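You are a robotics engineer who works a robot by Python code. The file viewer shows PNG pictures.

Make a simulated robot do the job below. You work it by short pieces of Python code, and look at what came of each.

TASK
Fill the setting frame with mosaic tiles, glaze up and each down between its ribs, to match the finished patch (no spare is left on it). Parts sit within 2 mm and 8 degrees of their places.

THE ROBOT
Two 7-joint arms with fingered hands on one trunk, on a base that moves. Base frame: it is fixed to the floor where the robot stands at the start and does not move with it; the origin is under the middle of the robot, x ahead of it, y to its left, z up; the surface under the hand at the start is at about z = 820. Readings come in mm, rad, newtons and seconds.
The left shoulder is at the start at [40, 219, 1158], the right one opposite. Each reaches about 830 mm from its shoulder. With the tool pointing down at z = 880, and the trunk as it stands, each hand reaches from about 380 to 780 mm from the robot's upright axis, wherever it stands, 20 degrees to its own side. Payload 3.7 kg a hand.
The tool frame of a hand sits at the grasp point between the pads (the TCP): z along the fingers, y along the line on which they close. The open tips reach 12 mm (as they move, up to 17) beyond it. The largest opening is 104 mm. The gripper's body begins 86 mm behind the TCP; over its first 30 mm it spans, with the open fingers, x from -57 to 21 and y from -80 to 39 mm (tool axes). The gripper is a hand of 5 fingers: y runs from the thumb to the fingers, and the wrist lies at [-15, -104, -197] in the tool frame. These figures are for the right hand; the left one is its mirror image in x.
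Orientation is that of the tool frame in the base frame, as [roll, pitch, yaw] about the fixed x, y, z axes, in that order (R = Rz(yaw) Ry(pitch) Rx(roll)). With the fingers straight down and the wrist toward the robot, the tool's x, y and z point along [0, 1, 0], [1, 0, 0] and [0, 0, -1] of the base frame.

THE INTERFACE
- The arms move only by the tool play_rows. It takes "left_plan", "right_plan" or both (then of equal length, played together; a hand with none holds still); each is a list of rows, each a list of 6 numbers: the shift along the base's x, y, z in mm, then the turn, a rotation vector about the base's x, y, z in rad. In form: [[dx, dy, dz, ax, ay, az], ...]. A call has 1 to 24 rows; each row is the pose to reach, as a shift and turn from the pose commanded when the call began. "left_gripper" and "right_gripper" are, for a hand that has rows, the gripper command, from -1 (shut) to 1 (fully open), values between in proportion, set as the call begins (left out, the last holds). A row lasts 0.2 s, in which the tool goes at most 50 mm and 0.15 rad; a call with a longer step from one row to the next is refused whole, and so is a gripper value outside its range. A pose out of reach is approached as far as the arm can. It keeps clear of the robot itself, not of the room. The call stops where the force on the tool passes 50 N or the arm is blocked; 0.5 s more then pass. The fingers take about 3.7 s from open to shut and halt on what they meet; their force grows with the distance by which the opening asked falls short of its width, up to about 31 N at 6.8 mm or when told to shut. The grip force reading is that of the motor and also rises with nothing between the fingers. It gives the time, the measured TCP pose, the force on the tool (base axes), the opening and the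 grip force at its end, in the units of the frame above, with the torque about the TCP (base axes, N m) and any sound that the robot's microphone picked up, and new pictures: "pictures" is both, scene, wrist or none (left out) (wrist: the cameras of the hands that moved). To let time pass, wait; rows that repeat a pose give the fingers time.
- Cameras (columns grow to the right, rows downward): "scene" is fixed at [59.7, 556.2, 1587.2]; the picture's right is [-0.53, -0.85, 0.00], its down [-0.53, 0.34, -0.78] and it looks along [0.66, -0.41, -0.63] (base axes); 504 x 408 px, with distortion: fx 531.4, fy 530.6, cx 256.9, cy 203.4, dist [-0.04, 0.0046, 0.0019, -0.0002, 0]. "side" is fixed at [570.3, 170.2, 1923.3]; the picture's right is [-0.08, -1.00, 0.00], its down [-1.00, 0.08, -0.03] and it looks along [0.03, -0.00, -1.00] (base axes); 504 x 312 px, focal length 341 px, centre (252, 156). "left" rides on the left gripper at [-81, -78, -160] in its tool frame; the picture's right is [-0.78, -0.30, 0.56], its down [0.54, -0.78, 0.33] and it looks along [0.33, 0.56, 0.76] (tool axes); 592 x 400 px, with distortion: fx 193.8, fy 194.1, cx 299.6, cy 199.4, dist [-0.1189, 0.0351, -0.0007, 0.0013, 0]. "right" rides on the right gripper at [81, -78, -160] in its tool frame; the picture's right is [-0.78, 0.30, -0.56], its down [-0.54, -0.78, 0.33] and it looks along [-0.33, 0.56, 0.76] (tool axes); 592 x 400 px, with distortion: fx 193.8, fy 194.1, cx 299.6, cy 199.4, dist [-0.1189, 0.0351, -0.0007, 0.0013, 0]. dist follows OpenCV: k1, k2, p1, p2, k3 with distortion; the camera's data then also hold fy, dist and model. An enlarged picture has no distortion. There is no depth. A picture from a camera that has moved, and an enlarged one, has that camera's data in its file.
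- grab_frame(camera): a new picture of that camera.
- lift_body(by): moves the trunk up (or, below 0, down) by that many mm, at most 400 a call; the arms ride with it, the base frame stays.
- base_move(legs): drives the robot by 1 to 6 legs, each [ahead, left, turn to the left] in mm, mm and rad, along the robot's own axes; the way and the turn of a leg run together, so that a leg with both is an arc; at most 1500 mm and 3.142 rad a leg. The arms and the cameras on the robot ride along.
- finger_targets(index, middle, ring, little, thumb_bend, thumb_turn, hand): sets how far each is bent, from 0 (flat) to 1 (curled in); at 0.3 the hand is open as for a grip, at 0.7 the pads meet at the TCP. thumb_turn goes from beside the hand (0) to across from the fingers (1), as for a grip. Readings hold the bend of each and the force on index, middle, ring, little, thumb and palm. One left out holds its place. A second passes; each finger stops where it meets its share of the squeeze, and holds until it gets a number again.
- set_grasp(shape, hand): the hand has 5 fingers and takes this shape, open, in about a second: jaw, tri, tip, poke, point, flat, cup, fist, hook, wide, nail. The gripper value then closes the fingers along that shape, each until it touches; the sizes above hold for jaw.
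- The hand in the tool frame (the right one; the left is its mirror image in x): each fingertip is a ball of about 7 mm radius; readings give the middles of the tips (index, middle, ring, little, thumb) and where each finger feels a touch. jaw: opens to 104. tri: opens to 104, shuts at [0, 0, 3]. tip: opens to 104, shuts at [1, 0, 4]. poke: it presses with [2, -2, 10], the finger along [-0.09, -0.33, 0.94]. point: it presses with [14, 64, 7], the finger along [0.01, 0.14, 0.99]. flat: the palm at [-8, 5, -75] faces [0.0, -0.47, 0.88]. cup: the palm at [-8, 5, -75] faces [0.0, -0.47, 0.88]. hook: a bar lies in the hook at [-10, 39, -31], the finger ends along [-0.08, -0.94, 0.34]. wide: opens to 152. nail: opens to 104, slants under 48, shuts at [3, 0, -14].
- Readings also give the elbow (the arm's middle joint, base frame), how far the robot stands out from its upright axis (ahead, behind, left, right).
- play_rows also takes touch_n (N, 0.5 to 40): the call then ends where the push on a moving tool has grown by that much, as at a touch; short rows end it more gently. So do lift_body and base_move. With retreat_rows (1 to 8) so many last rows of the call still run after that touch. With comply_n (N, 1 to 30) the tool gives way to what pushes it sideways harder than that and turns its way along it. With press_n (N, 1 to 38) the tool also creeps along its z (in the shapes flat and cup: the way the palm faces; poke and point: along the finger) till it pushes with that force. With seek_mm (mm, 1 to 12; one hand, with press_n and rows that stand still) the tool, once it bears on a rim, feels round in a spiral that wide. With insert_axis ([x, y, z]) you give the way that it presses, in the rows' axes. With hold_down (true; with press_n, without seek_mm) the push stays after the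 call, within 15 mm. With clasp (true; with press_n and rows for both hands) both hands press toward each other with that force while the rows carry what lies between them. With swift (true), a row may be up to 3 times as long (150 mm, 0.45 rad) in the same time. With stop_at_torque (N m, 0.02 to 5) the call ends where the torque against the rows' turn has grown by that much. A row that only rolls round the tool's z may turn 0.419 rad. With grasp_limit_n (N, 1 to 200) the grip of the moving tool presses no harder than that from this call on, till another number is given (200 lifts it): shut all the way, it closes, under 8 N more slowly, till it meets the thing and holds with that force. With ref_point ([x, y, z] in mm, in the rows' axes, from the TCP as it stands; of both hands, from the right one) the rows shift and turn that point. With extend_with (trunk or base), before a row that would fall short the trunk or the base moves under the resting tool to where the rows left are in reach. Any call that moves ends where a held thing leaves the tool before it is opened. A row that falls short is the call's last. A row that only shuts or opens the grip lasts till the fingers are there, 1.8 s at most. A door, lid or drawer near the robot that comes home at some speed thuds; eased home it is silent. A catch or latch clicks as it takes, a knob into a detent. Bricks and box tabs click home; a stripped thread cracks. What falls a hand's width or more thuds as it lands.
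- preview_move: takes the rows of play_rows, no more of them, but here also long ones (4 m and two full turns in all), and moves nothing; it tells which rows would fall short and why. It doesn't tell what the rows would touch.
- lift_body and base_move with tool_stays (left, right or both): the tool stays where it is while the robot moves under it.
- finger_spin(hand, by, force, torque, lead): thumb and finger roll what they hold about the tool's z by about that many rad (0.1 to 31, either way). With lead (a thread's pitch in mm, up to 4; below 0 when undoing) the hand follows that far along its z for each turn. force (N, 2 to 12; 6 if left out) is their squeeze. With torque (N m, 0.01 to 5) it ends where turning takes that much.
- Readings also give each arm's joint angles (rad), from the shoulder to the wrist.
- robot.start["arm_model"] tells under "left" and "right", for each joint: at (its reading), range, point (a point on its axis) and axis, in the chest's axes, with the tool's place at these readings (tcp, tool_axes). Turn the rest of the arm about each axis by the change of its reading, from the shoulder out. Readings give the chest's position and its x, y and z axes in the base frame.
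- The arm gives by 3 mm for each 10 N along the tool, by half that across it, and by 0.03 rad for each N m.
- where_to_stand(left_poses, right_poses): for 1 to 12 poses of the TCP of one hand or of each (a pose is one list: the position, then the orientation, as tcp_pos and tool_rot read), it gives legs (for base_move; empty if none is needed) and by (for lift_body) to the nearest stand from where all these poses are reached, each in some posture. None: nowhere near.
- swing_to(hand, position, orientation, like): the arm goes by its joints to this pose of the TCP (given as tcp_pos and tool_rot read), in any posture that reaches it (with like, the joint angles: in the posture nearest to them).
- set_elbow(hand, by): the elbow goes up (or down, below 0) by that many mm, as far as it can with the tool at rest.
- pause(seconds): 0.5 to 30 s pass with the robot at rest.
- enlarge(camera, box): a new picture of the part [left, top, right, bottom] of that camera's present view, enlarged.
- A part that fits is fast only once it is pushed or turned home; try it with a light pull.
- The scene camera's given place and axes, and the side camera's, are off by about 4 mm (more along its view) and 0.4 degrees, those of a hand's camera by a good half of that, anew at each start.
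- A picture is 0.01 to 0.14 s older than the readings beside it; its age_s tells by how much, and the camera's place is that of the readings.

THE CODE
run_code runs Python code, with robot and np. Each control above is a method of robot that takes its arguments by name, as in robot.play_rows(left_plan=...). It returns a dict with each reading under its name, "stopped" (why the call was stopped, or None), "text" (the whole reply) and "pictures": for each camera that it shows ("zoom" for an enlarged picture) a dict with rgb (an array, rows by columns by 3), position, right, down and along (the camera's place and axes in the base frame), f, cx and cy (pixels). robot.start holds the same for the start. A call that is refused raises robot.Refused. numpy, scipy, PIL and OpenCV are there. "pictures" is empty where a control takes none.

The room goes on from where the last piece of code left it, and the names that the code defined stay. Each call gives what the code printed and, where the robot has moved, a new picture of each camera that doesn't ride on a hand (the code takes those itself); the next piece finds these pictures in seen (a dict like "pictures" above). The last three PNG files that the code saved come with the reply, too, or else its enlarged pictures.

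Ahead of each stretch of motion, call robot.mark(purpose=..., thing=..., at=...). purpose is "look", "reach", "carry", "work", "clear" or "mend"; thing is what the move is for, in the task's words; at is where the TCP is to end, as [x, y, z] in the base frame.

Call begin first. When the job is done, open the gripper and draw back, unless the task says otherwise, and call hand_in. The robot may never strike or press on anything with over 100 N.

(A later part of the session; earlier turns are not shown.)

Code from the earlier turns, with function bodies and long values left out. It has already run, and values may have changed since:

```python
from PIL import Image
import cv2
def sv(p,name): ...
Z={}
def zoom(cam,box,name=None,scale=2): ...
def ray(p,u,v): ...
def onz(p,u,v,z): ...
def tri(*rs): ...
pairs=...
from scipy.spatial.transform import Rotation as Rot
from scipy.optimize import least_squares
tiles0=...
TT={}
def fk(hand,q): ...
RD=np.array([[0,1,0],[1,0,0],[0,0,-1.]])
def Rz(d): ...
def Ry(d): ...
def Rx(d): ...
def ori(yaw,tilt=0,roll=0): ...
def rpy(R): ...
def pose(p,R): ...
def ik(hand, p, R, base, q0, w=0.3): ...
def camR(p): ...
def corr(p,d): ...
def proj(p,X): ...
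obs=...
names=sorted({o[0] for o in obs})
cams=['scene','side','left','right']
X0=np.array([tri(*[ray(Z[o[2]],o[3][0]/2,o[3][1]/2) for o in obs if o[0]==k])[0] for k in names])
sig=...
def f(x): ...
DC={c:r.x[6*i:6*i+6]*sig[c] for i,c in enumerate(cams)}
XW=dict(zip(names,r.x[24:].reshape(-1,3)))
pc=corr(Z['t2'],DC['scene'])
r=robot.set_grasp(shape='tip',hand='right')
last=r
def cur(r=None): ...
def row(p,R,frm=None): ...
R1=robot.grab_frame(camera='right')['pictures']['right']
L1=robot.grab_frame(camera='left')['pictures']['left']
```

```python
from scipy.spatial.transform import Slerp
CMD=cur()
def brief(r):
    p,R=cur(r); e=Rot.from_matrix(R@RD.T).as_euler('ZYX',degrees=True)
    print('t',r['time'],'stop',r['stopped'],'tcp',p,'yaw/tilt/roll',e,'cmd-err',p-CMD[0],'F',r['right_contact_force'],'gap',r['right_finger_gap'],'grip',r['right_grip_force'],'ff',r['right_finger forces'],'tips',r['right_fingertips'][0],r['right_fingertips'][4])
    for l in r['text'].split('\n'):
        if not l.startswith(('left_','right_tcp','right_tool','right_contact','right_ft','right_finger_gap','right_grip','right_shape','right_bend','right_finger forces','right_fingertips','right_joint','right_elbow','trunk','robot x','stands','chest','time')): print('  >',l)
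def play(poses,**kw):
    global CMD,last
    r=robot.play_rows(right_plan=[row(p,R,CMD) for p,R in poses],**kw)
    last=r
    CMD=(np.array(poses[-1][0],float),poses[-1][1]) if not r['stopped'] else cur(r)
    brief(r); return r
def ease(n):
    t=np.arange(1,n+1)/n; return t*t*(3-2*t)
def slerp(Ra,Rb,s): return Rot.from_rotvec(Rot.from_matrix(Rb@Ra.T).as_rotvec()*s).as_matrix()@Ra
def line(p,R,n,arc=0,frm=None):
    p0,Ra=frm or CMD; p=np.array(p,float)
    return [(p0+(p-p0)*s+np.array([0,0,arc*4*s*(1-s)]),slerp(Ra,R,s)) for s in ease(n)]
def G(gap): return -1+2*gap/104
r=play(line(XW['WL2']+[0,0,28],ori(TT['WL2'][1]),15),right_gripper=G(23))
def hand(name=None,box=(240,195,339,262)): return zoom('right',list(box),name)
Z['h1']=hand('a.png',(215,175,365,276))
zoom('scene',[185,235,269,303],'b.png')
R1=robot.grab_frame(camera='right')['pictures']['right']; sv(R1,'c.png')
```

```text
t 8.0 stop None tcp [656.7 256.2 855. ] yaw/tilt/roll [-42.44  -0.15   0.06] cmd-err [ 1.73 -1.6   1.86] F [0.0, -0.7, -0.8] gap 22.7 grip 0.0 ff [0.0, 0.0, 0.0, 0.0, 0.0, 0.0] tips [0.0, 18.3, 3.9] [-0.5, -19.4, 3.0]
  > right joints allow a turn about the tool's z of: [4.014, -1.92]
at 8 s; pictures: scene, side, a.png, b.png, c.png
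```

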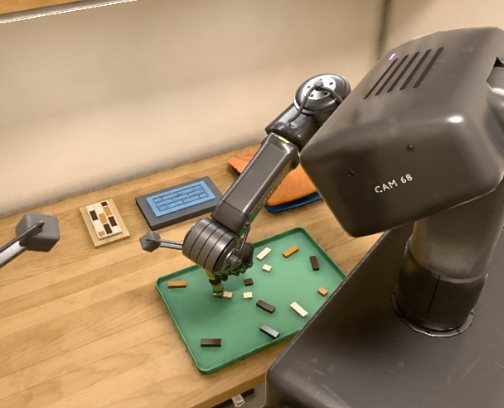

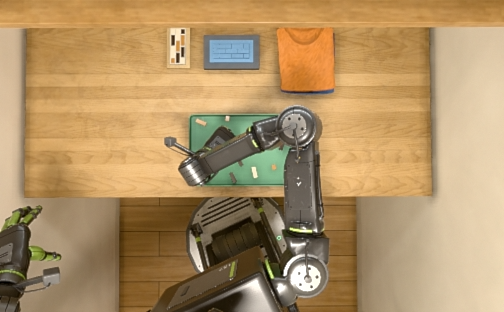

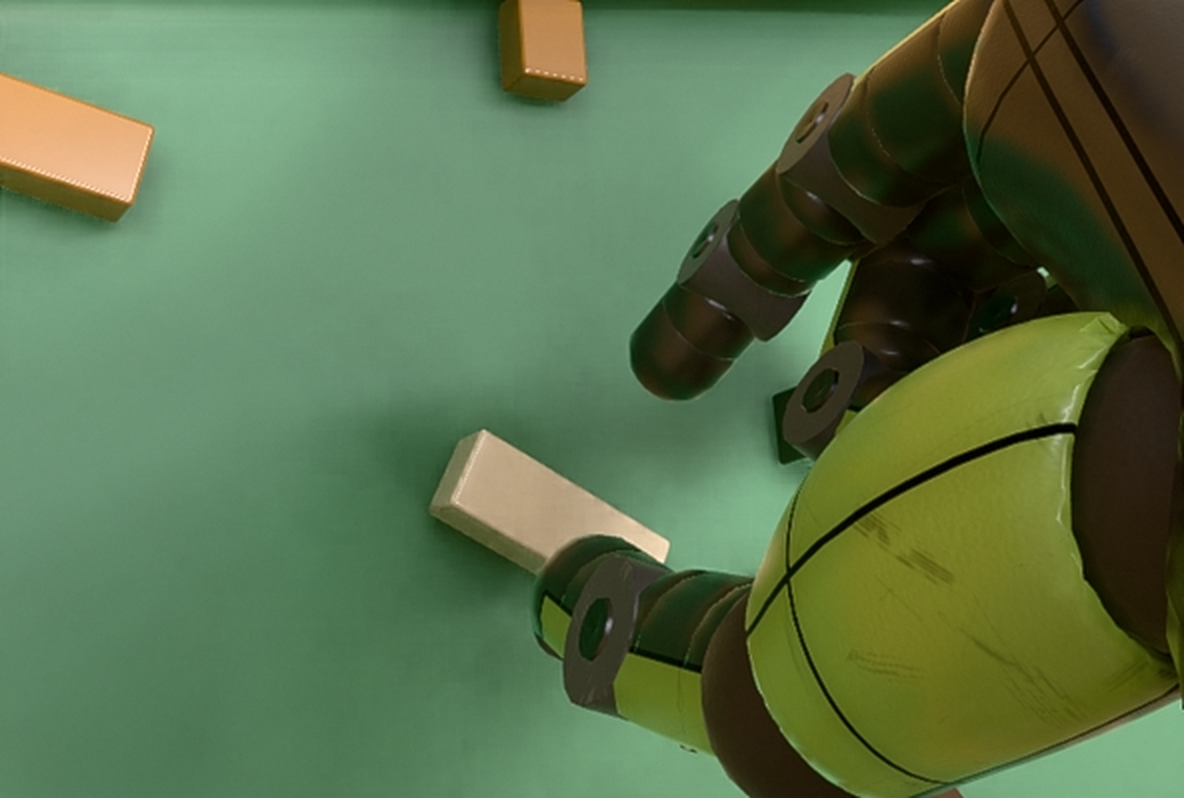

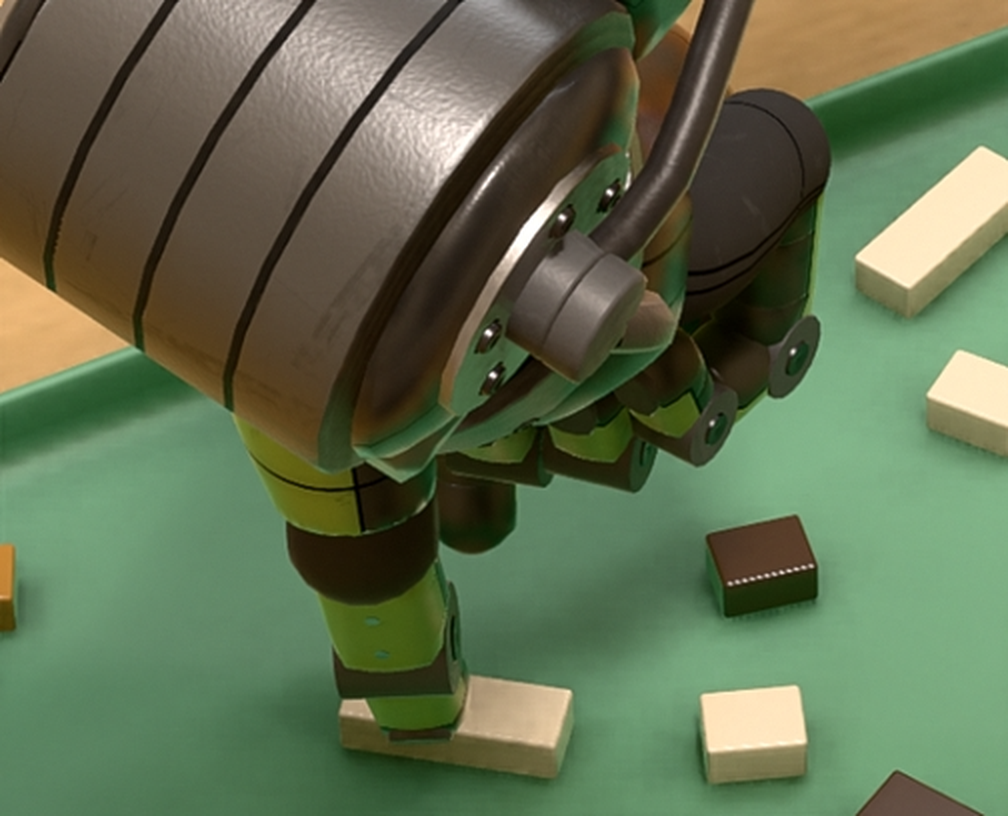

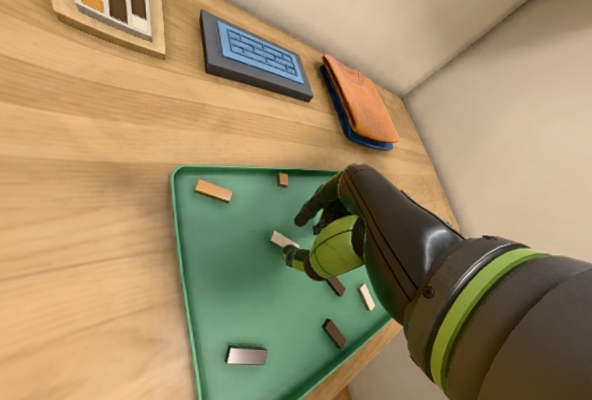

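```python
from scipy.ndimage import map_coordinates,gaussian_filter1d
def around(cam,X,w=None,name=None,full=None):
    full=full or robot.grab_frame(camera=cam)['pictures'][cam]
    H_,W_=full['rgb'].shape[:2]; w=w or W_/6; h=w*H_/W_
    u,v=proj(corr(full,DC[cam]),X)[0]
    l=int(round(np.clip(u-w/2,0,W_-w)));t=int(round(np.clip(v-h/2,0,H_-h)))
    return zoom(cam,[l,t,min(W_,l+int(round(w))),min(H_,t+int(round(h)))],name)
DIM={'L':np.array([12,34.8,8.]),'S':np.array([12,15.8,8.])}
RB=0.5
def box_samples(cpos,c,R,dim,step=0.8):
    # silhouette edge samples of a rounded box, in box coordinates: point, tangent
    h=dim/2-RB; e=R.T@(cpos-c); out=[]
    for ax in range(3):
        a,b=[i for i in range(3) if i!=ax]
        for sa in (-1,1):
            for sb in (-1,1):
                va=e[a]*sa>h[a]; vb=e[b]*sb>h[b]
                if va==vb: continue
                for t in np.arange(-h[ax]+0.7,h[ax]-0.69,step):
                    u=np.zeros(3);u[ax]=t/h[ax];u[a]=sa;u[b]=sb; tt=np.zeros(3);tt[ax]=1
                    out.append(np.r_[u,tt])
    return np.array(out)
def box_px(p,c,R,dim,Sm):
    X=(Sm[:,:3]*(dim/2-RB))@R.T+c; T=Sm[:,3:]@R.T
    n=np.cross(T,X-p['position']); n/=np.linalg.norm(n,axis=1)[:,None]
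    n*=np.sign(((X-c)*n).sum(1))[:,None]
    X=X+RB*n; uv=proj(p,X); t=proj(p,X+T*0.1)-uv; t/=np.linalg.norm(t,axis=1)[:,None]
    nn=np.c_[t[:,1],-t[:,0]]; nn*=np.sign(((proj(p,X+n*0.1)-uv)*nn).sum(1))[:,None]
    return uv,nn
def profiles(img,uv,nn,rng,st=0.25):
    s=np.arange(-rng-3,rng+3.01,st); P=uv[:,None,:]+nn[:,None,:]*s[None,:,None]; tt=np.c_[nn[:,1],-nn[:,0]]
    out=0
    for k in (-1,0,1):
        Q=P+k*tt[:,None,:]-0.5
        out=out+np.stack([map_coordinates(img[...,c].astype(float),[Q[...,1],Q[...,0]],order=1,mode='nearest') for c in range(3)],-1)/3
    return s,out
def find_edges(img,uv,nn,rng,bg=None,thr=3):
    s,pr=profiles(img,uv,nn,rng)
    g=np.linalg.norm(gaussian_filter1d(pr,2.5,axis=1,order=1),axis=2)*4
    w=g*(np.abs(s)<=rng)*np.exp(-0.5*(s/rng)**2)
    if bg is not None:
        m=bg(pr); w=w*(np.roll(m,-10,1)&~np.roll(m,8,1))
    i=np.clip(w.argmax(1),1,len(s)-2);j=np.arange(len(uv))
    a,b,c=g[j,i-1],g[j,i],g[j,i+1]; d=np.clip(0.5*(a-c)/np.minimum(a-2*b+c,-1e-6),-2,2)
    off=s[i]+d*0.25
    ok=(w[j,i]>thr)&(uv[:,0]>4)&(uv[:,1]>4)&(uv[:,0]<img.shape[1]-4)&(uv[:,1]<img.shape[0]-4)
    return uv+nn*off[:,None],ok
green=lambda c:(c[...,1]>c[...,0]+18)&(c[...,1]>62)&(c[...,2]>0.5*c[...,1])
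blue=lambda c:(c[...,2]>c[...,0]+8)
def draw(p,items,name,scale=2):
    im=np.array(Image.fromarray(p['rgb']).resize((p['rgb'].shape[1]*scale,p['rgb'].shape[0]*scale),Image.LANCZOS))
    for uv,col in items:
        for u,v in uv:
            if abs(u)<5000 and abs(v)<5000: cv2.circle(im,(int(round((u*scale-0.5)*16)),int(round((v*scale-0.5)*16))),20,col,-1,cv2.LINE_AA,4)
    Image.fromarray(im).save(name)
def fit_box(ps,c,R,dim,free='xyw',bg=green,rngs=(14,8,4,2.5),prior=None,verbose=True):
    # free: x y z (shift, world), u v w (turn about the box's own x,y,z), W L H (sizes)
    c0=np.array(c,float);keys='xyzuvwWLH';idx=[keys.index(k) for k in free];x=np.zeros(len(idx))
    def un(x):
        y=np.zeros(9);y[idx]=x
        return c0+y[:3],R@Rot.from_rotvec(np.radians(y[3:6])).as_matrix(),dim+y[6:]
    pw=np.array([0.5/(prior or {}).get(k,50) for k in free])
    for rng in rngs:
        data=[]
        for p in ps:
            Sm=box_samples(p['position'],*un(x)); uv,nn=box_px(p,*un(x),Sm); e,ok=find_edges(p['rgb'],uv,nn,rng,bg)
            if 'mask' in p: ok&=~p['mask'](e)
            data.append((p,Sm[ok],e[ok],nn[ok]))
        f=lambda x:np.r_[np.concatenate([((box_px(p,*un(x),Sm)[0]-e)*nn).sum(1) for p,Sm,e,nn in data if len(e)]),x*pw]
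        r=least_squares(f,x,loss='cauchy',f_scale=max(0.4,rng/6),diff_step=None); x=r.x
    c,Rr,dm=un(x)
    if verbose: print('  fit c',c,'ypr',Rot.from_matrix(Rr).as_euler('ZYX',degrees=True),'dim',dm,'n',[len(d[2]) for d in data],'mad',np.median(np.abs(r.fun)).round(2))
    return c,Rr,dm,data
full=robot.grab_frame(camera='right')['pictures']['right']
H1={}
for k in ['WL2','OL1','DL3','DL4','WL3','OS_sp']:
    H1[k]=around('right',XW[k],full=full); p=corr(H1[k],DC['right']); print(k,XW[k]-[0,0,4])
    c,R_,dm,data=fit_box([p],XW[k]-[0,0,4],Rz(TT[k][1]),DIM[k[1]])
    c,R_,dm,data=fit_box([p],c,R_,dm,'xywWLH',rngs=(4,2.5))
    if k=='WL2':
        tp,tR=cur(); tips=np.array(last['right_fingertips'])[[0,4]]@tR.T+tp
        its=[(data[0][2],(255,0,0))]
        for t in tips:
            d=t-p['position'];d/=np.linalg.norm(d);a=np.cross(d,[0,0,1]);a/=np.linalg.norm(a);b=np.cross(d,a)
            its.append((proj(p,[t+7.5*(a*np.cos(x)+b*np.sin(x)) for x in np.arange(0,6.28,0.2)]),(255,255,0)))
        draw(p,its,'a.png')
    if k=='DL3': draw(p,[(data[0][2],(255,0,0))],'b.png')
H1['frame']=around('right',[944,203,836],w=130,name='c.png',full=full)
```

```text
WL2 [654.97 257.8  821.14]
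  fit c [655.44 255.56 821.14] ypr [-43.21   0.     0.  ] dim [12.  34.8  8. ] n [44] mad 0.05
  fit c [655.33 255.67 821.14] ypr [-43.21   0.     0.  ] dim [12.28 34.81  8.1 ] n [44] mad 0.05
OL1 [724.57 318.78 821.1 ]
  fit c [724.44 318.83 821.1 ] ypr [-28.18   0.     0.  ] dim [12.  34.8  8. ] n [77] mad 0.23
  fit c [724.58 318.75 821.1 ] ypr [-27.99   0.     0.  ] dim [12.18 34.51  8.39] n [54] mad 0.05
DL3 [572.21 328.   821.62]
  fit c [568.54 325.24 821.62] ypr [-31.84   0.     0.  ] dim [12.  34.8  8. ] n [59] mad 0.08
  fit c [568.57 325.23 821.62] ypr [-31.84   0.     0.  ] dim [12.05 34.77  8.04] n [46] mad 0.08
DL4 [538.35 230.26 821.48]
  fit c [533.24 224.01 821.48] ypr [-69.1   0.    0. ] dim [12.  34.8  8. ] n [116] mad 0.18
  fit c [533.18 223.98 821.48] ypr [-68.95   0.     0.  ] dim [12.05 35.19  7.82] n [117] mad 0.07
WL3 [549.33 159.66 821.33]
  fit c [544.68 151.33 821.33] ypr [-81.82   0.     0.  ] dim [12.  34.8  8. ] n [124] mad 0.47
  fit c [544.45 151.26 821.33] ypr [-81.65   0.     0.  ] dim [11.96 35.2   8.34] n [124] mad 0.05
OS_sp [729.97 233.26 821.66]
  fit c [727.42 228.22 821.66] ypr [65.08  0.    0.  ] dim [12.  15.8  8. ] n [39] mad 0.65
  fit c [729.06 227.74 821.66] ypr [75.42  0.    0.  ] dim [11.34 19.11 11.03] n [53] mad 0.12
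at 8 s; pictures: a.png, b.png, c.png
```

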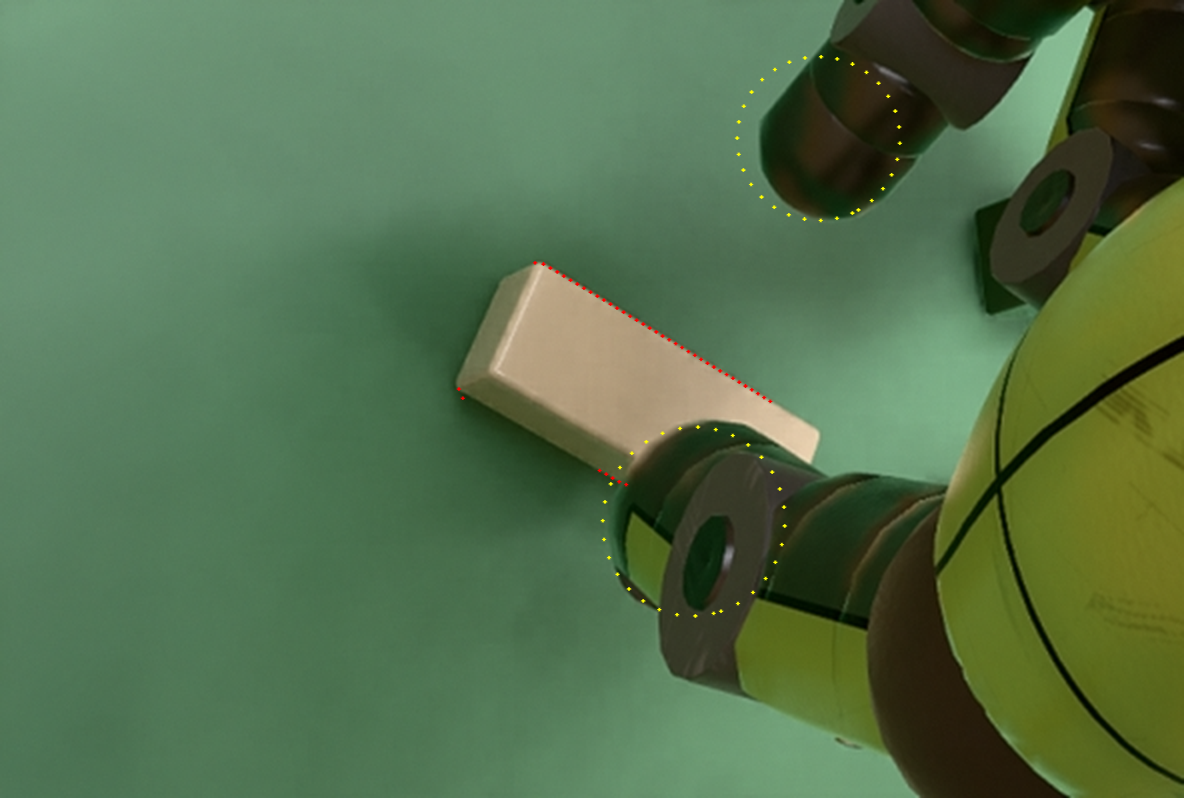

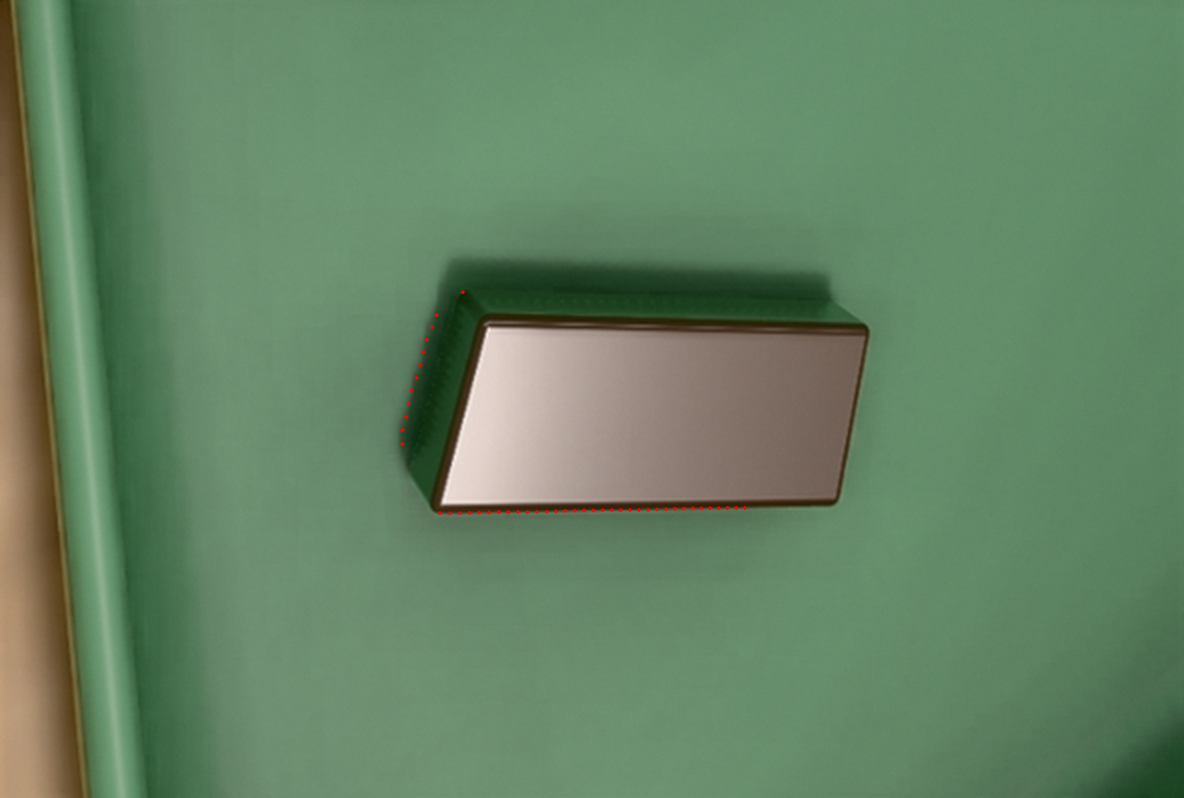

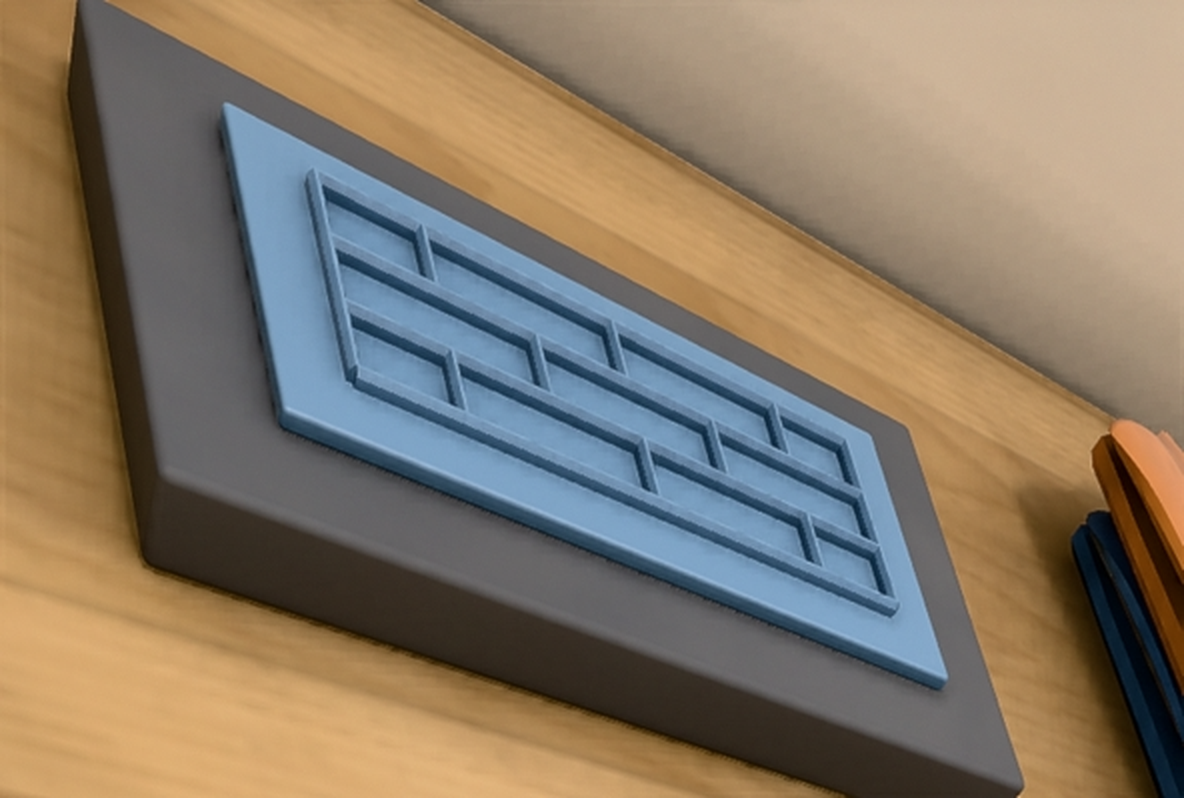

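```python
green=lambda c:(c[...,1]>c[...,0]+12)
obs2=list(obs)
for k,c0 in dict(WL2=(655.4,255.6),OL1=(724.5,318.8),DL3=(568.5,325.2),DL4=(533.2,224),WL3=(544.6,151.3),OS_sp=(731,230)).items():
    p=corr(H1[k],DC['right']); Z['h1'+k]=H1[k]
    if k[0]=='D':
        c,R_,dm,data=fit_box([p],[*c0,XW[k][2]-0.5],Rz(TT[k][1]),DIM[k[1]]*[1,1,1/8.]+[0,0,0.001],'xywWL',prior=dict(W=.3,L=.3)); top=c+[0,0,0.5]
    else:
        c,R_,dm,data=fit_box([p],[*c0,XW[k][2]-4],Rz(TT[k][1]),DIM[k[1]],'xywWLH',prior=dict(W=.2,L=.2,H=.2)); top=c+[0,0,dm[2]/2]
    if k!='OS_sp': obs2.append((k,'right','h1'+k,proj(p,top)[0]*2))
    if k=='WL2': draw(p,[(data[0][2],(255,0,0))],'a.png')
Z['h1frame']=H1['frame']
for k,uv in {'plate TL':(224,102),'plate BL':(281,411),'plate BR':(947,679),'plate TR':(872,434)}.items(): obs2.append((k,'right','h1frame',uv))
obs2=[o for o in obs2 if not o[0].startswith('rib')]
names=sorted({o[0] for o in obs2})
tp,tR=cur(); tips=np.array(last['right_fingertips'])[[0,4]]@tR.T+tp
Z['sc1']=zoom('scene',[185,235,269,303])
tn=[i for i,k in enumerate(names) if not k.startswith('plate')]; pn=[i for i,k in enumerate(names) if k.startswith('plate')]
def f(x):
    D={c:x[6*i:6*i+6]*sig[c] for i,c in enumerate(cams)}; X=x[30:].reshape(-1,3); ex=x[24:30]*[.7,.7,.7,.002,.002,.002]
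    PP={(o[1],o[2]):None for o in obs2}
    for c,im in PP: PP[c,im]=corr(Z[im],D[c]+(ex if im.startswith('r0') else 0))
    return np.r_[x[:30],(X[tn,2]-X[tn,2].mean())/0.1,(X[pn,2]-X[pn,2].mean())/0.1,np.concatenate([(proj(PP[c,im],X[names.index(k)])[0]-np.array(uv)/2)/0.5 for k,c,im,uv in obs2])]
r=least_squares(f,np.r_[np.zeros(30),np.ravel([XW[k] for k in names])])
DC={c:r.x[6*i:6*i+6]*sig[c] for i,c in enumerate(cams)}; XW=dict(zip(names,r.x[30:].reshape(-1,3)))
print('rms px',np.std(r.fun[48:])*0.5,r.x[24:30])
for c in cams: print(c,DC[c][:3],np.degrees(DC[c][3:]))
for k in names: print(k,XW[k])
print('index tip in scene',proj(corr(Z['sc1'],DC['scene']),tips)*2,'in hand',proj(corr(H1['WL2'],DC['right']),tips)*2)
```

```text
fit c [654.26 255.91 821.14] ypr [-43.23   0.     0.  ] dim [14.21 34.8   8.01] n [50] mad 0.05
  fit c [724.61 318.8  821.1 ] ypr [-28.02   0.     0.  ] dim [12.35 34.8   8.03] n [73] mad 0.06
  fit c [567.78 323.75 825.12] ypr [-31.81   0.     0.  ] dim [12.29 35.34  1.  ] n [110] mad 0.06
  fit c [535.08 226.36 824.98] ypr [-68.89   0.     0.  ] dim [15.02 40.23  1.  ] n [105] mad 0.06
  fit c [544.45 151.26 821.33] ypr [-81.66   0.     0.  ] dim [11.97 35.2   8.33] n [122] mad 0.05
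  fit c [730.52 227.3  821.66] ypr [75.07  0.    0.  ] dim [11.35 22.11 10.95] n [70] mad 0.27
rms px 1.1449683431388216 [-0.24  0.62  1.22 -1.08  1.37 -1.61]
scene [-4.34  4.57  2.84] [0.07 0.17 0.12]
side [ 5.55 -6.02  0.59] [-0.44 -0.18  0.27]
left [-0.91  1.19 -4.07] [-0.14 -0.2  -0.16]
right [ 0.51  2.16 -0.17] [ 0.31 -0.33  0.49]
DL1 [627.55  65.61 828.54]
DL2 [587.06 206.51 828.53]
DL3 [569.65 327.28 828.95]
DL4 [537.19 231.48 828.24]
DS [654.85 201.92 828.58]
OL1 [722.99 320.77 828.34]
OL2 [678.61  87.3  828.52]
OS [559.13  97.25 828.5 ]
OS_sp [727.86 233.83 828.62]
WL1 [701.87 136.53 828.53]
WL2 [653.5  259.34 828.2 ]
WL3 [547.37 160.4  828.73]
WS1 [665.19 152.65 828.54]
WS2 [625.68 221.35 828.57]
plate BL [909.14 275.31 840.94]
plate BR [898.39 136.45 841.01]
plate TL [980.81 269.66 841.18]
plate TR [969.4  130.72 841.22]
index tip in scene [[477.26 496.46]
 [425.47 674.44]] in hand [[833.68 125.67]
 [712.18 504.37]]
at 8 s; pictures: a.png
```

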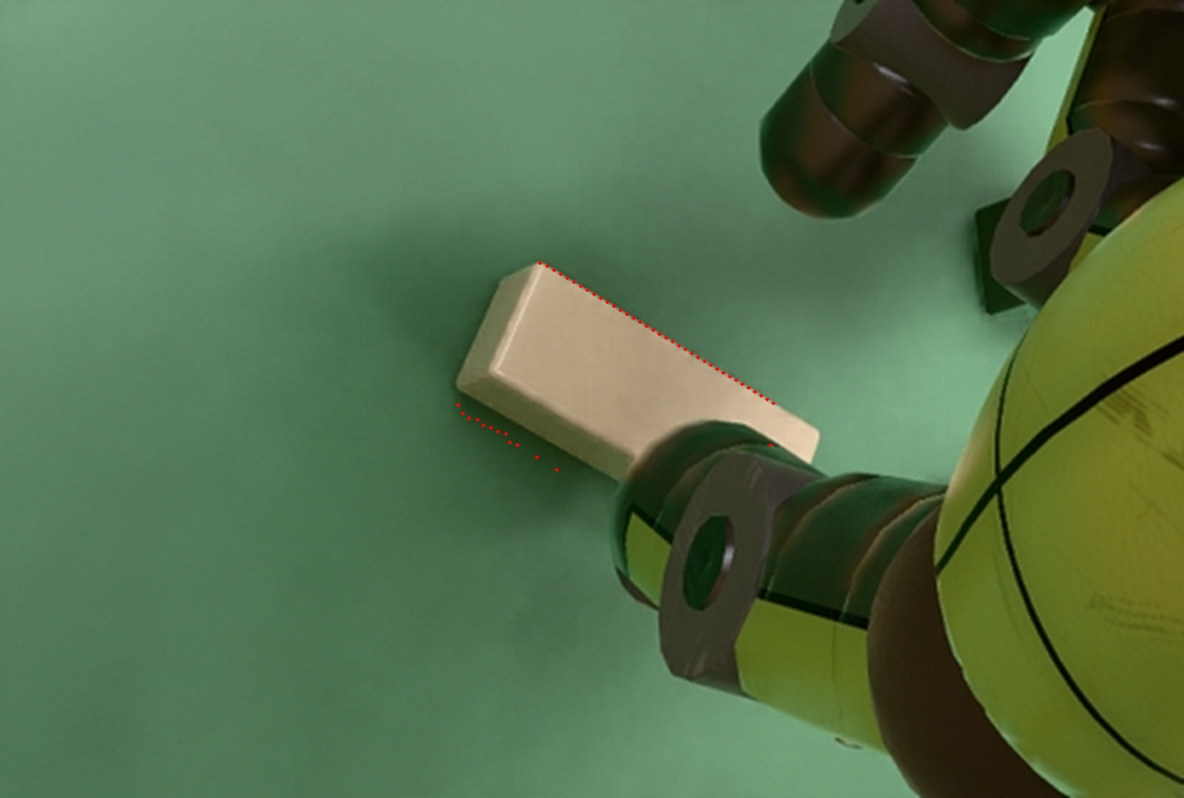

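```python
def grad(p):
    im=cv2.GaussianBlur(p['rgb'].astype(np.float32),(0,0),1.0)
    return cv2.Sobel(im,cv2.CV_32F,1,0)/8,cv2.Sobel(im,cv2.CV_32F,0,1)/8
def coarse(p,c,R,dim,rng=6,yaws=(0,),st=0.25):
    gx,gy=grad(p);best=(-1,)
    for yw in yaws:
        Rr=Rz(yw)@R; Sm=box_samples(p['position'],c,Rr,dim); uv,nn=box_px(p,c,Rr,dim,Sm)
        Jx=box_px(p,c+[1,0,0],Rr,dim,Sm)[0]-uv; Jy=box_px(p,c+[0,1,0],Rr,dim,Sm)[0]-uv
        dx,dy=[a.ravel() for a in np.meshgrid(*[np.arange(-rng,rng+.01,st)]*2)]
        Q=uv[None]+dx[:,None,None]*Jx+dy[:,None,None]*Jy
        u=np.clip(Q[...,0].astype(int),0,gx.shape[1]-1);v=np.clip(Q[...,1].astype(int),0,gx.shape[0]-1)
        a,b=gx[v,u],gy[v,u]
        gn=np.linalg.norm(a*nn[None,:,0,None]+b*nn[None,:,1,None],axis=-1); gt=np.linalg.norm(a*nn[None,:,1,None]-b*nn[None,:,0,None],axis=-1)
        sc=np.sqrt(np.clip(gn-1.5*gt,0,40)).mean(1); i=sc.argmax()
        if sc[i]>best[0]: best=(sc[i],c+[dx[i],dy[i],0],Rr)
    return best[1],best[2]
def fit_box(ps,c,R,dim,free='xyw',bg=None,rngs=(3,2,1.5),prior=None,verbose=True):
    c0=np.array(c,float);keys='xyzuvwWLH';idx=[keys.index(k) for k in free];x=np.zeros(len(idx))
    def un(x):
        y=np.zeros(9);y[idx]=x
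        return c0+y[:3],R@Rot.from_rotvec(np.radians(y[3:6])).as_matrix(),dim+y[6:]
    pw=np.array([1.0/(prior or {}).get(k,50) for k in free])
    for rng in rngs:
        data=[]
        for p in ps:
            Sm=box_samples(p['position'],*un(x),step=0.6); uv,nn=box_px(p,*un(x),Sm); e,ok=find_edges(p['rgb'],uv,nn,rng,bg,thr=5)
            if 'mask' in p: ok&=~p['mask'](e)
            data.append((p,Sm[ok],e[ok],nn[ok]))
        fs=max(0.35,rng/5)
        def f(x):
            d=np.concatenate([((box_px(p,*un(x),Sm)[0]-e)*nn).sum(1) for p,Sm,e,nn in data if len(e)])
            return np.r_[np.sign(d)*fs*np.sqrt(np.log1p((d/fs)**2)),x*pw]
        r=least_squares(f,x); x=r.x
    c,Rr,dm=un(x)
    if verbose: print('  fit c',c,'ypr',Rot.from_matrix(Rr).as_euler('ZYX',degrees=True),'dim',dm,'n',[len(d[2]) for d in data],'mad',np.median(np.abs(r.fun)).round(2))
    return c,Rr,dm,data
def outline(p,c,R,dm): return box_px(p,c,R,dm,box_samples(p['position'],c,R,dm,1.0))[0]
THIN={k:np.array([v[0],v[1],1.001]) for k,v in DIM.items()}
obs2=[o for o in obs2 if not (o[2].startswith('h1') and o[2]!='h1frame')]
for k in ['WL2','OL1','DL3','DL4','WL3']:
    p=corr(H1[k],DC['right']); dm=(THIN if k[0]=='D' else DIM)[k[1]]
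    c,R_=coarse(p,XW[k]-[0,0,dm[2]/2],Rz(TT[k][1]),dm,8)
    c,R_,dm,data=fit_box([p],c,R_,dm,'xywWL'+('' if k[0]=='D' else 'H'),prior=dict(W=.5,L=.5,H=.5))
    obs2.append((k,'right','h1'+k,proj(p,c+[0,0,dm[2]/2])[0]*2))
    if k=='WL2': draw(p,[(outline(p,c,R_,dm),(255,0,0))],'a.png')
def f(x):
    D={c:x[6*i:6*i+6]*sig[c] for i,c in enumerate(cams)}; X=x[30:].reshape(-1,3); ex=x[24:30]*[.7,.7,.7,.002,.002,.002]
    PP={(o[1],o[2]):None for o in obs2}
    for c,im in PP: PP[c,im]=corr(Z[im],D[c]+(ex if im.startswith('r0') else 0))
    return np.r_[x[:30],(X[tn,2]-X[tn,2].mean())/0.1,(X[pn,2]-X[pn,2].mean())/0.1,np.concatenate([(proj(PP[c,im],X[names.index(k)])[0]-np.array(uv)/2)/0.5 for k,c,im,uv in obs2])]
r=least_squares(f,np.r_[np.zeros(30),np.ravel([XW[k] for k in names])])
DC={c:r.x[6*i:6*i+6]*sig[c] for i,c in enumerate(cams)}; XW=dict(zip(names,r.x[30:].reshape(-1,3)))
print('rms px',np.std(r.fun[48:])*0.5,r.x[24:30])
for c in cams: print(c,DC[c][:3],np.degrees(DC[c][3:]))
for k in names: print(k,XW[k])
print('index tip in scene',proj(corr(Z['sc1'],DC['scene']),tips)*2,'in hand',proj(corr(H1['WL2'],DC['right']),tips)*2)
```

```text
fit c [651.36 256.1  824.2 ] ypr [-43.56   0.     0.  ] dim [12.04 34.62  8.03] n [122] mad 0.05
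  fit c [721.06 317.47 824.34] ypr [-28.31   0.     0.  ] dim [12.21 34.52  7.81] n [160] mad 0.07
  fit c [569.22 326.7  828.45] ypr [-31.65   0.     0.  ] dim [11.99 34.38  1.  ] n [142] mad 0.05
  fit c [535.23 229.5  827.74] ypr [-69.24   0.     0.  ] dim [11.88 33.78  1.  ] n [138] mad 0.06
  fit c [547.13 160.21 824.73] ypr [-82.32   0.     0.  ] dim [12.67 34.04  8.06] n [156] mad 0.07
rms px 0.3260693631173914 [ 0.11  0.13  0.05  0.31  0.37 -0.79]
scene [0.7  0.97 8.21] [-0.15 -0.06 -0.  ]
side [ 2.06 -0.56  3.39] [-0.2   0.06  0.17]
left [-1.32  0.74 -2.76] [-0.12 -0.03 -0.18]
right [-0.38  0.36 -0.12] [-0.07 -0.14  0.18]
DL1 [626.6   65.18 830.01]
DL2 [586.08 205.42 830.02]
DL3 [569.56 326.85 830.02]
DL4 [535.77 229.95 830.08]
DS [653.53 201.03 830.02]
OL1 [720.48 318.   829.93]
OL2 [677.43  86.81 829.99]
OS [558.55  96.78 829.98]
OS_sp [726.05 232.97 830.01]
WL1 [700.52 135.87 829.99]
WL2 [651.53 257.18 830.01]
WL3 [546.99 159.86 829.93]
WS1 [663.91 152.08 829.97]
WS2 [624.46 220.26 830.03]
plate BL [908.33 275.08 839.52]
plate BR [897.92 136.35 839.56]
plate TL [979.62 269.5  839.62]
plate TR [968.71 130.79 839.67]
index tip in scene [[466.62 498.44]
 [413.2  677.88]] in hand [[834.6  130.05]
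 [712.32 509.63]]
at 8 s; pictures: a.png
```

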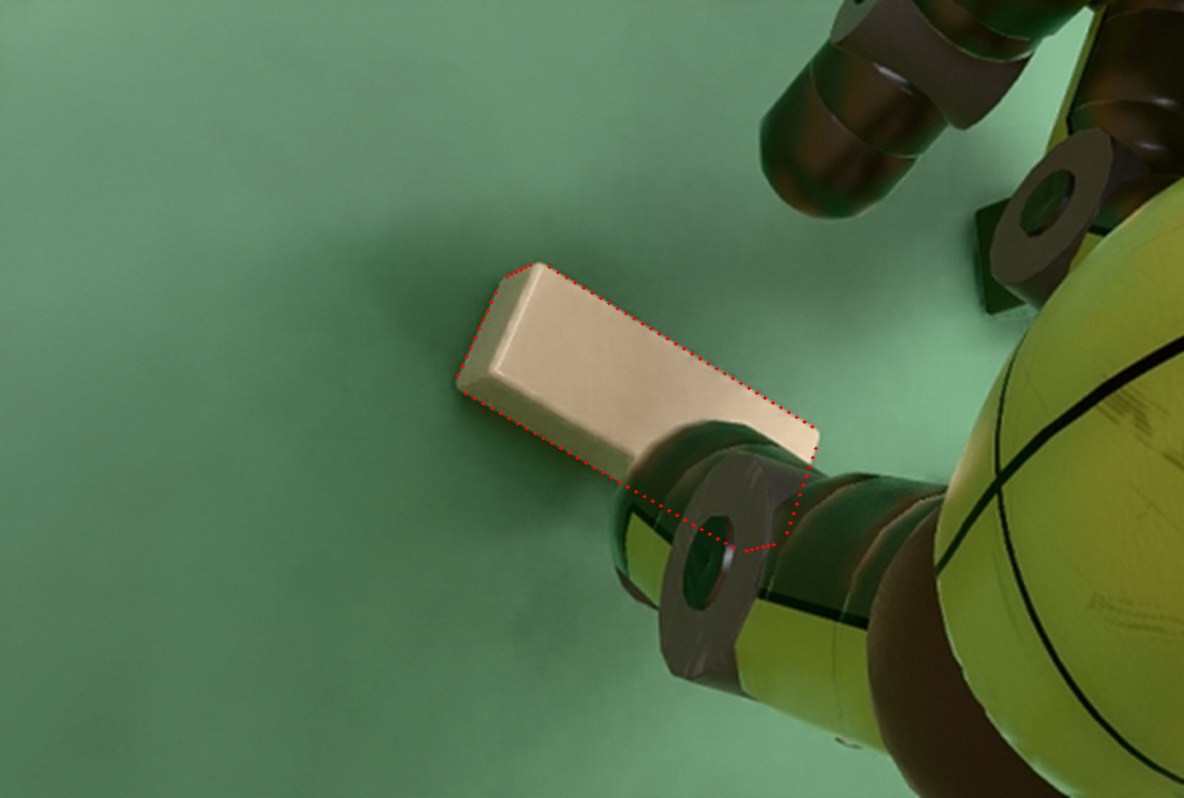

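```python
def ball_px(p,t,rad,ang):
    d=t-p['position'];d/=np.linalg.norm(d);a=p['right']-d*(d@p['right']);a/=np.linalg.norm(a);b=np.cross(d,a)
    n=np.cos(ang)[:,None]*a+np.sin(ang)[:,None]*b
    uv=proj(p,t+rad*n); nn=proj(p,t+(rad+.1)*n)-uv
    return uv,nn/np.linalg.norm(nn,axis=1)[:,None]
def fit_ball(p,uv0,dist,a0,a1,rad=6.6):
    ang=np.radians(np.arange(a0,a1,4.)); x=np.r_[np.array(uv0)/2,rad]
    def pos(x): o,d=ray(p,x[0],x[1]); return o+d*dist
    for rng in (5,3,2):
        uv,nn=ball_px(p,pos(x),x[2],ang); e,ok=find_edges(p['rgb'],uv,nn,rng)
        x=least_squares(lambda x:((ball_px(p,pos(x),x[2],ang)[0]-e)*nn).sum(1)[ok],x,loss='soft_l1',f_scale=.5).x
    return x,ray(p,x[0],x[1]),ball_px(p,pos(x),x[2],np.arange(0,6.28,.1))[0]
ph=corr(H1['WL2'],DC['right']); ps=corr(zoom('scene',[212,268,240,300]),DC['scene'])
x1,r1,o1=fit_ball(ph,(832,147),np.linalg.norm(tips[0]-ph['position']),35,215)
x2,r2,o2=fit_ball(ps,proj(ps,tips[0]+[-1,-2,-3])[0]*2,np.linalg.norm(tips[0]-ps['position']),0,170)
print(x1,x2); X,e=tri(r1,r2); print(X,e,'tool',tR.T@(X-tp))
draw(ph,[(o1,(255,0,0))],'a.png');draw(ps,[(o2,(255,0,0))],'b.png')
zoom('right',[278,236,318,276],'c.png')
```

```text
[415.76  72.84   6.69] [231.96 123.29   6.58]
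[669.04 243.38 849.15] [np.float64(0.13511258148321537), np.float64(0.13511258148322447)] tool [-1.14 17.74  5.89]
at 8 s; pictures: a.png, b.png, c.png
```

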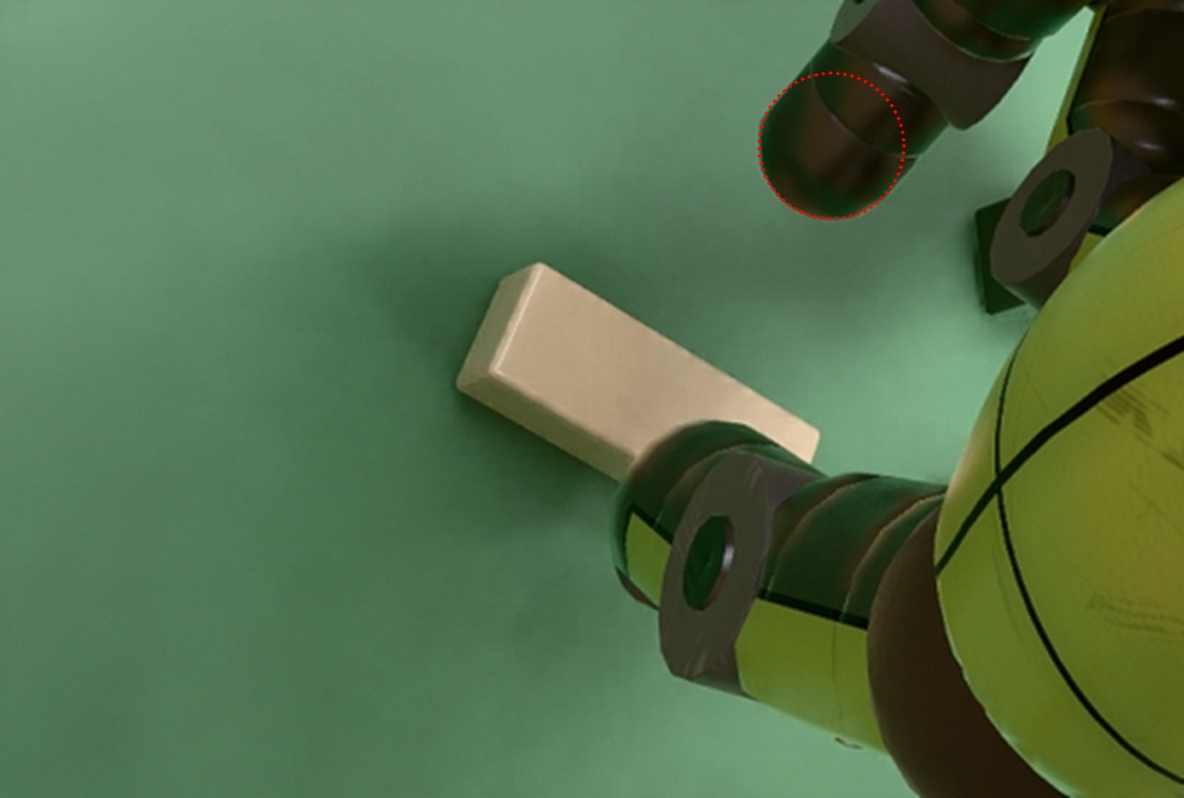

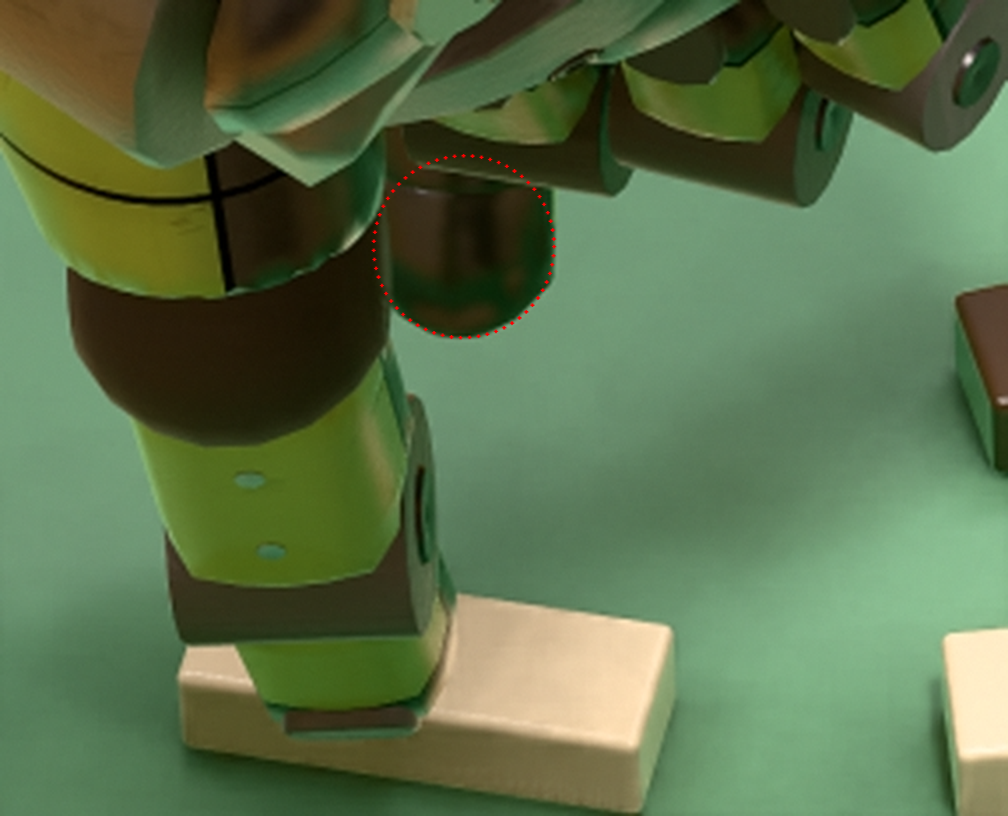

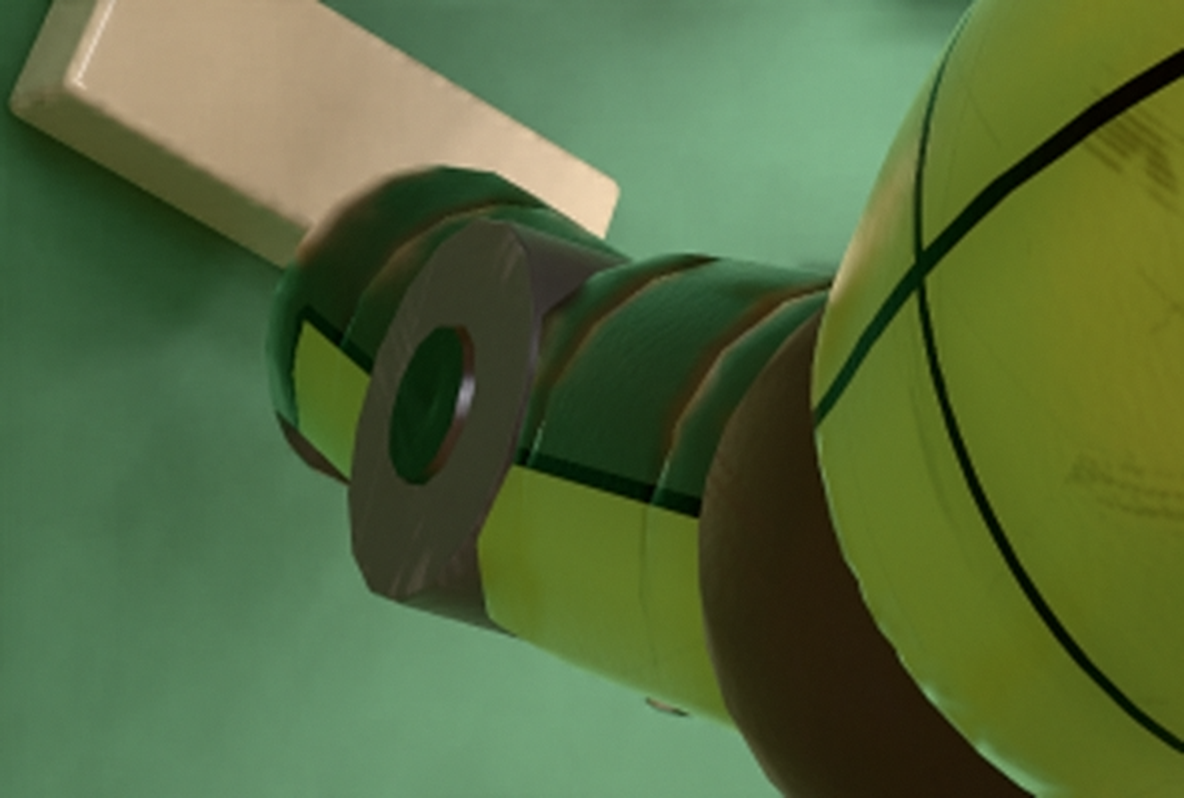

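```python
FC=np.mean([XW['plate '+k] for k in ('BL','BR','TL','TR')],0)
a=XW['plate TL']+XW['plate BL']-XW['plate TR']-XW['plate BR']; FY=np.degrees(np.arctan2(a[1],a[0]))-90
print(FC,FY,np.linalg.norm(a)/2,np.linalg.norm(XW['plate TL']-XW['plate BL']+XW['plate TR']-XW['plate BR'])/2)
pf=corr(around('right',FC+Rz(FY)@[-15,48,0],w=36,name='a.png',full=full),DC['right'])
pf2=corr(around('scene',FC+Rz(FY)@[-15,48,0],w=22,name='b.png'),DC['scene'])
ps=corr(Z['sframe'],DC['side'])
for uv in [(281,240),(353,240),(496,240),(639,240),(711,240),(425,300),(568,300),(420,211),(460,269),(460,327),(420,386)]:
    print(uv,Rz(-FY)@(onz(ps,uv[0]/2,uv[1]/2,FC[2]+3)-FC))
for p in (pf,pf2):
    print([(h,(proj(p,FC+Rz(FY)@[-22.7,56.4,h])[0]*2).round(0)) for h in (0,1,2,3,4)])
```

```text
[938.64 202.93 839.59] -4.394683525553688 139.12862988586772 71.25335668095904
(281, 240) [15.91 57.32  3.  ]
(353, 240) [15.87 38.19  3.  ]
(496, 240) [15.78  0.19  3.  ]
(639, 240) [ 15.7  -37.81   3.  ]
(711, 240) [ 15.65 -56.95   3.  ]
(425, 300) [-0.26 19.07  3.  ]
(568, 300) [ -0.35 -18.91   3.  ]
(420, 211) [23.61 20.38  3.  ]
(460, 269) [8.03 9.77 3.  ]
(460, 327) [-7.51  9.78  3.  ]
(420, 386) [-23.29  20.42   3.  ]
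[(0, array([464., 441.])), (1, array([468., 424.])), (2, array([473., 408.])), (3, array([477., 391.])), (4, array([482., 374.]))]
[(0, array([426., 506.])), (1, array([424., 495.])), (2, array([422., 484.])), (3, array([421., 473.])), (4, array([419., 462.]))]
at 8 s; pictures: a.png, b.png
```

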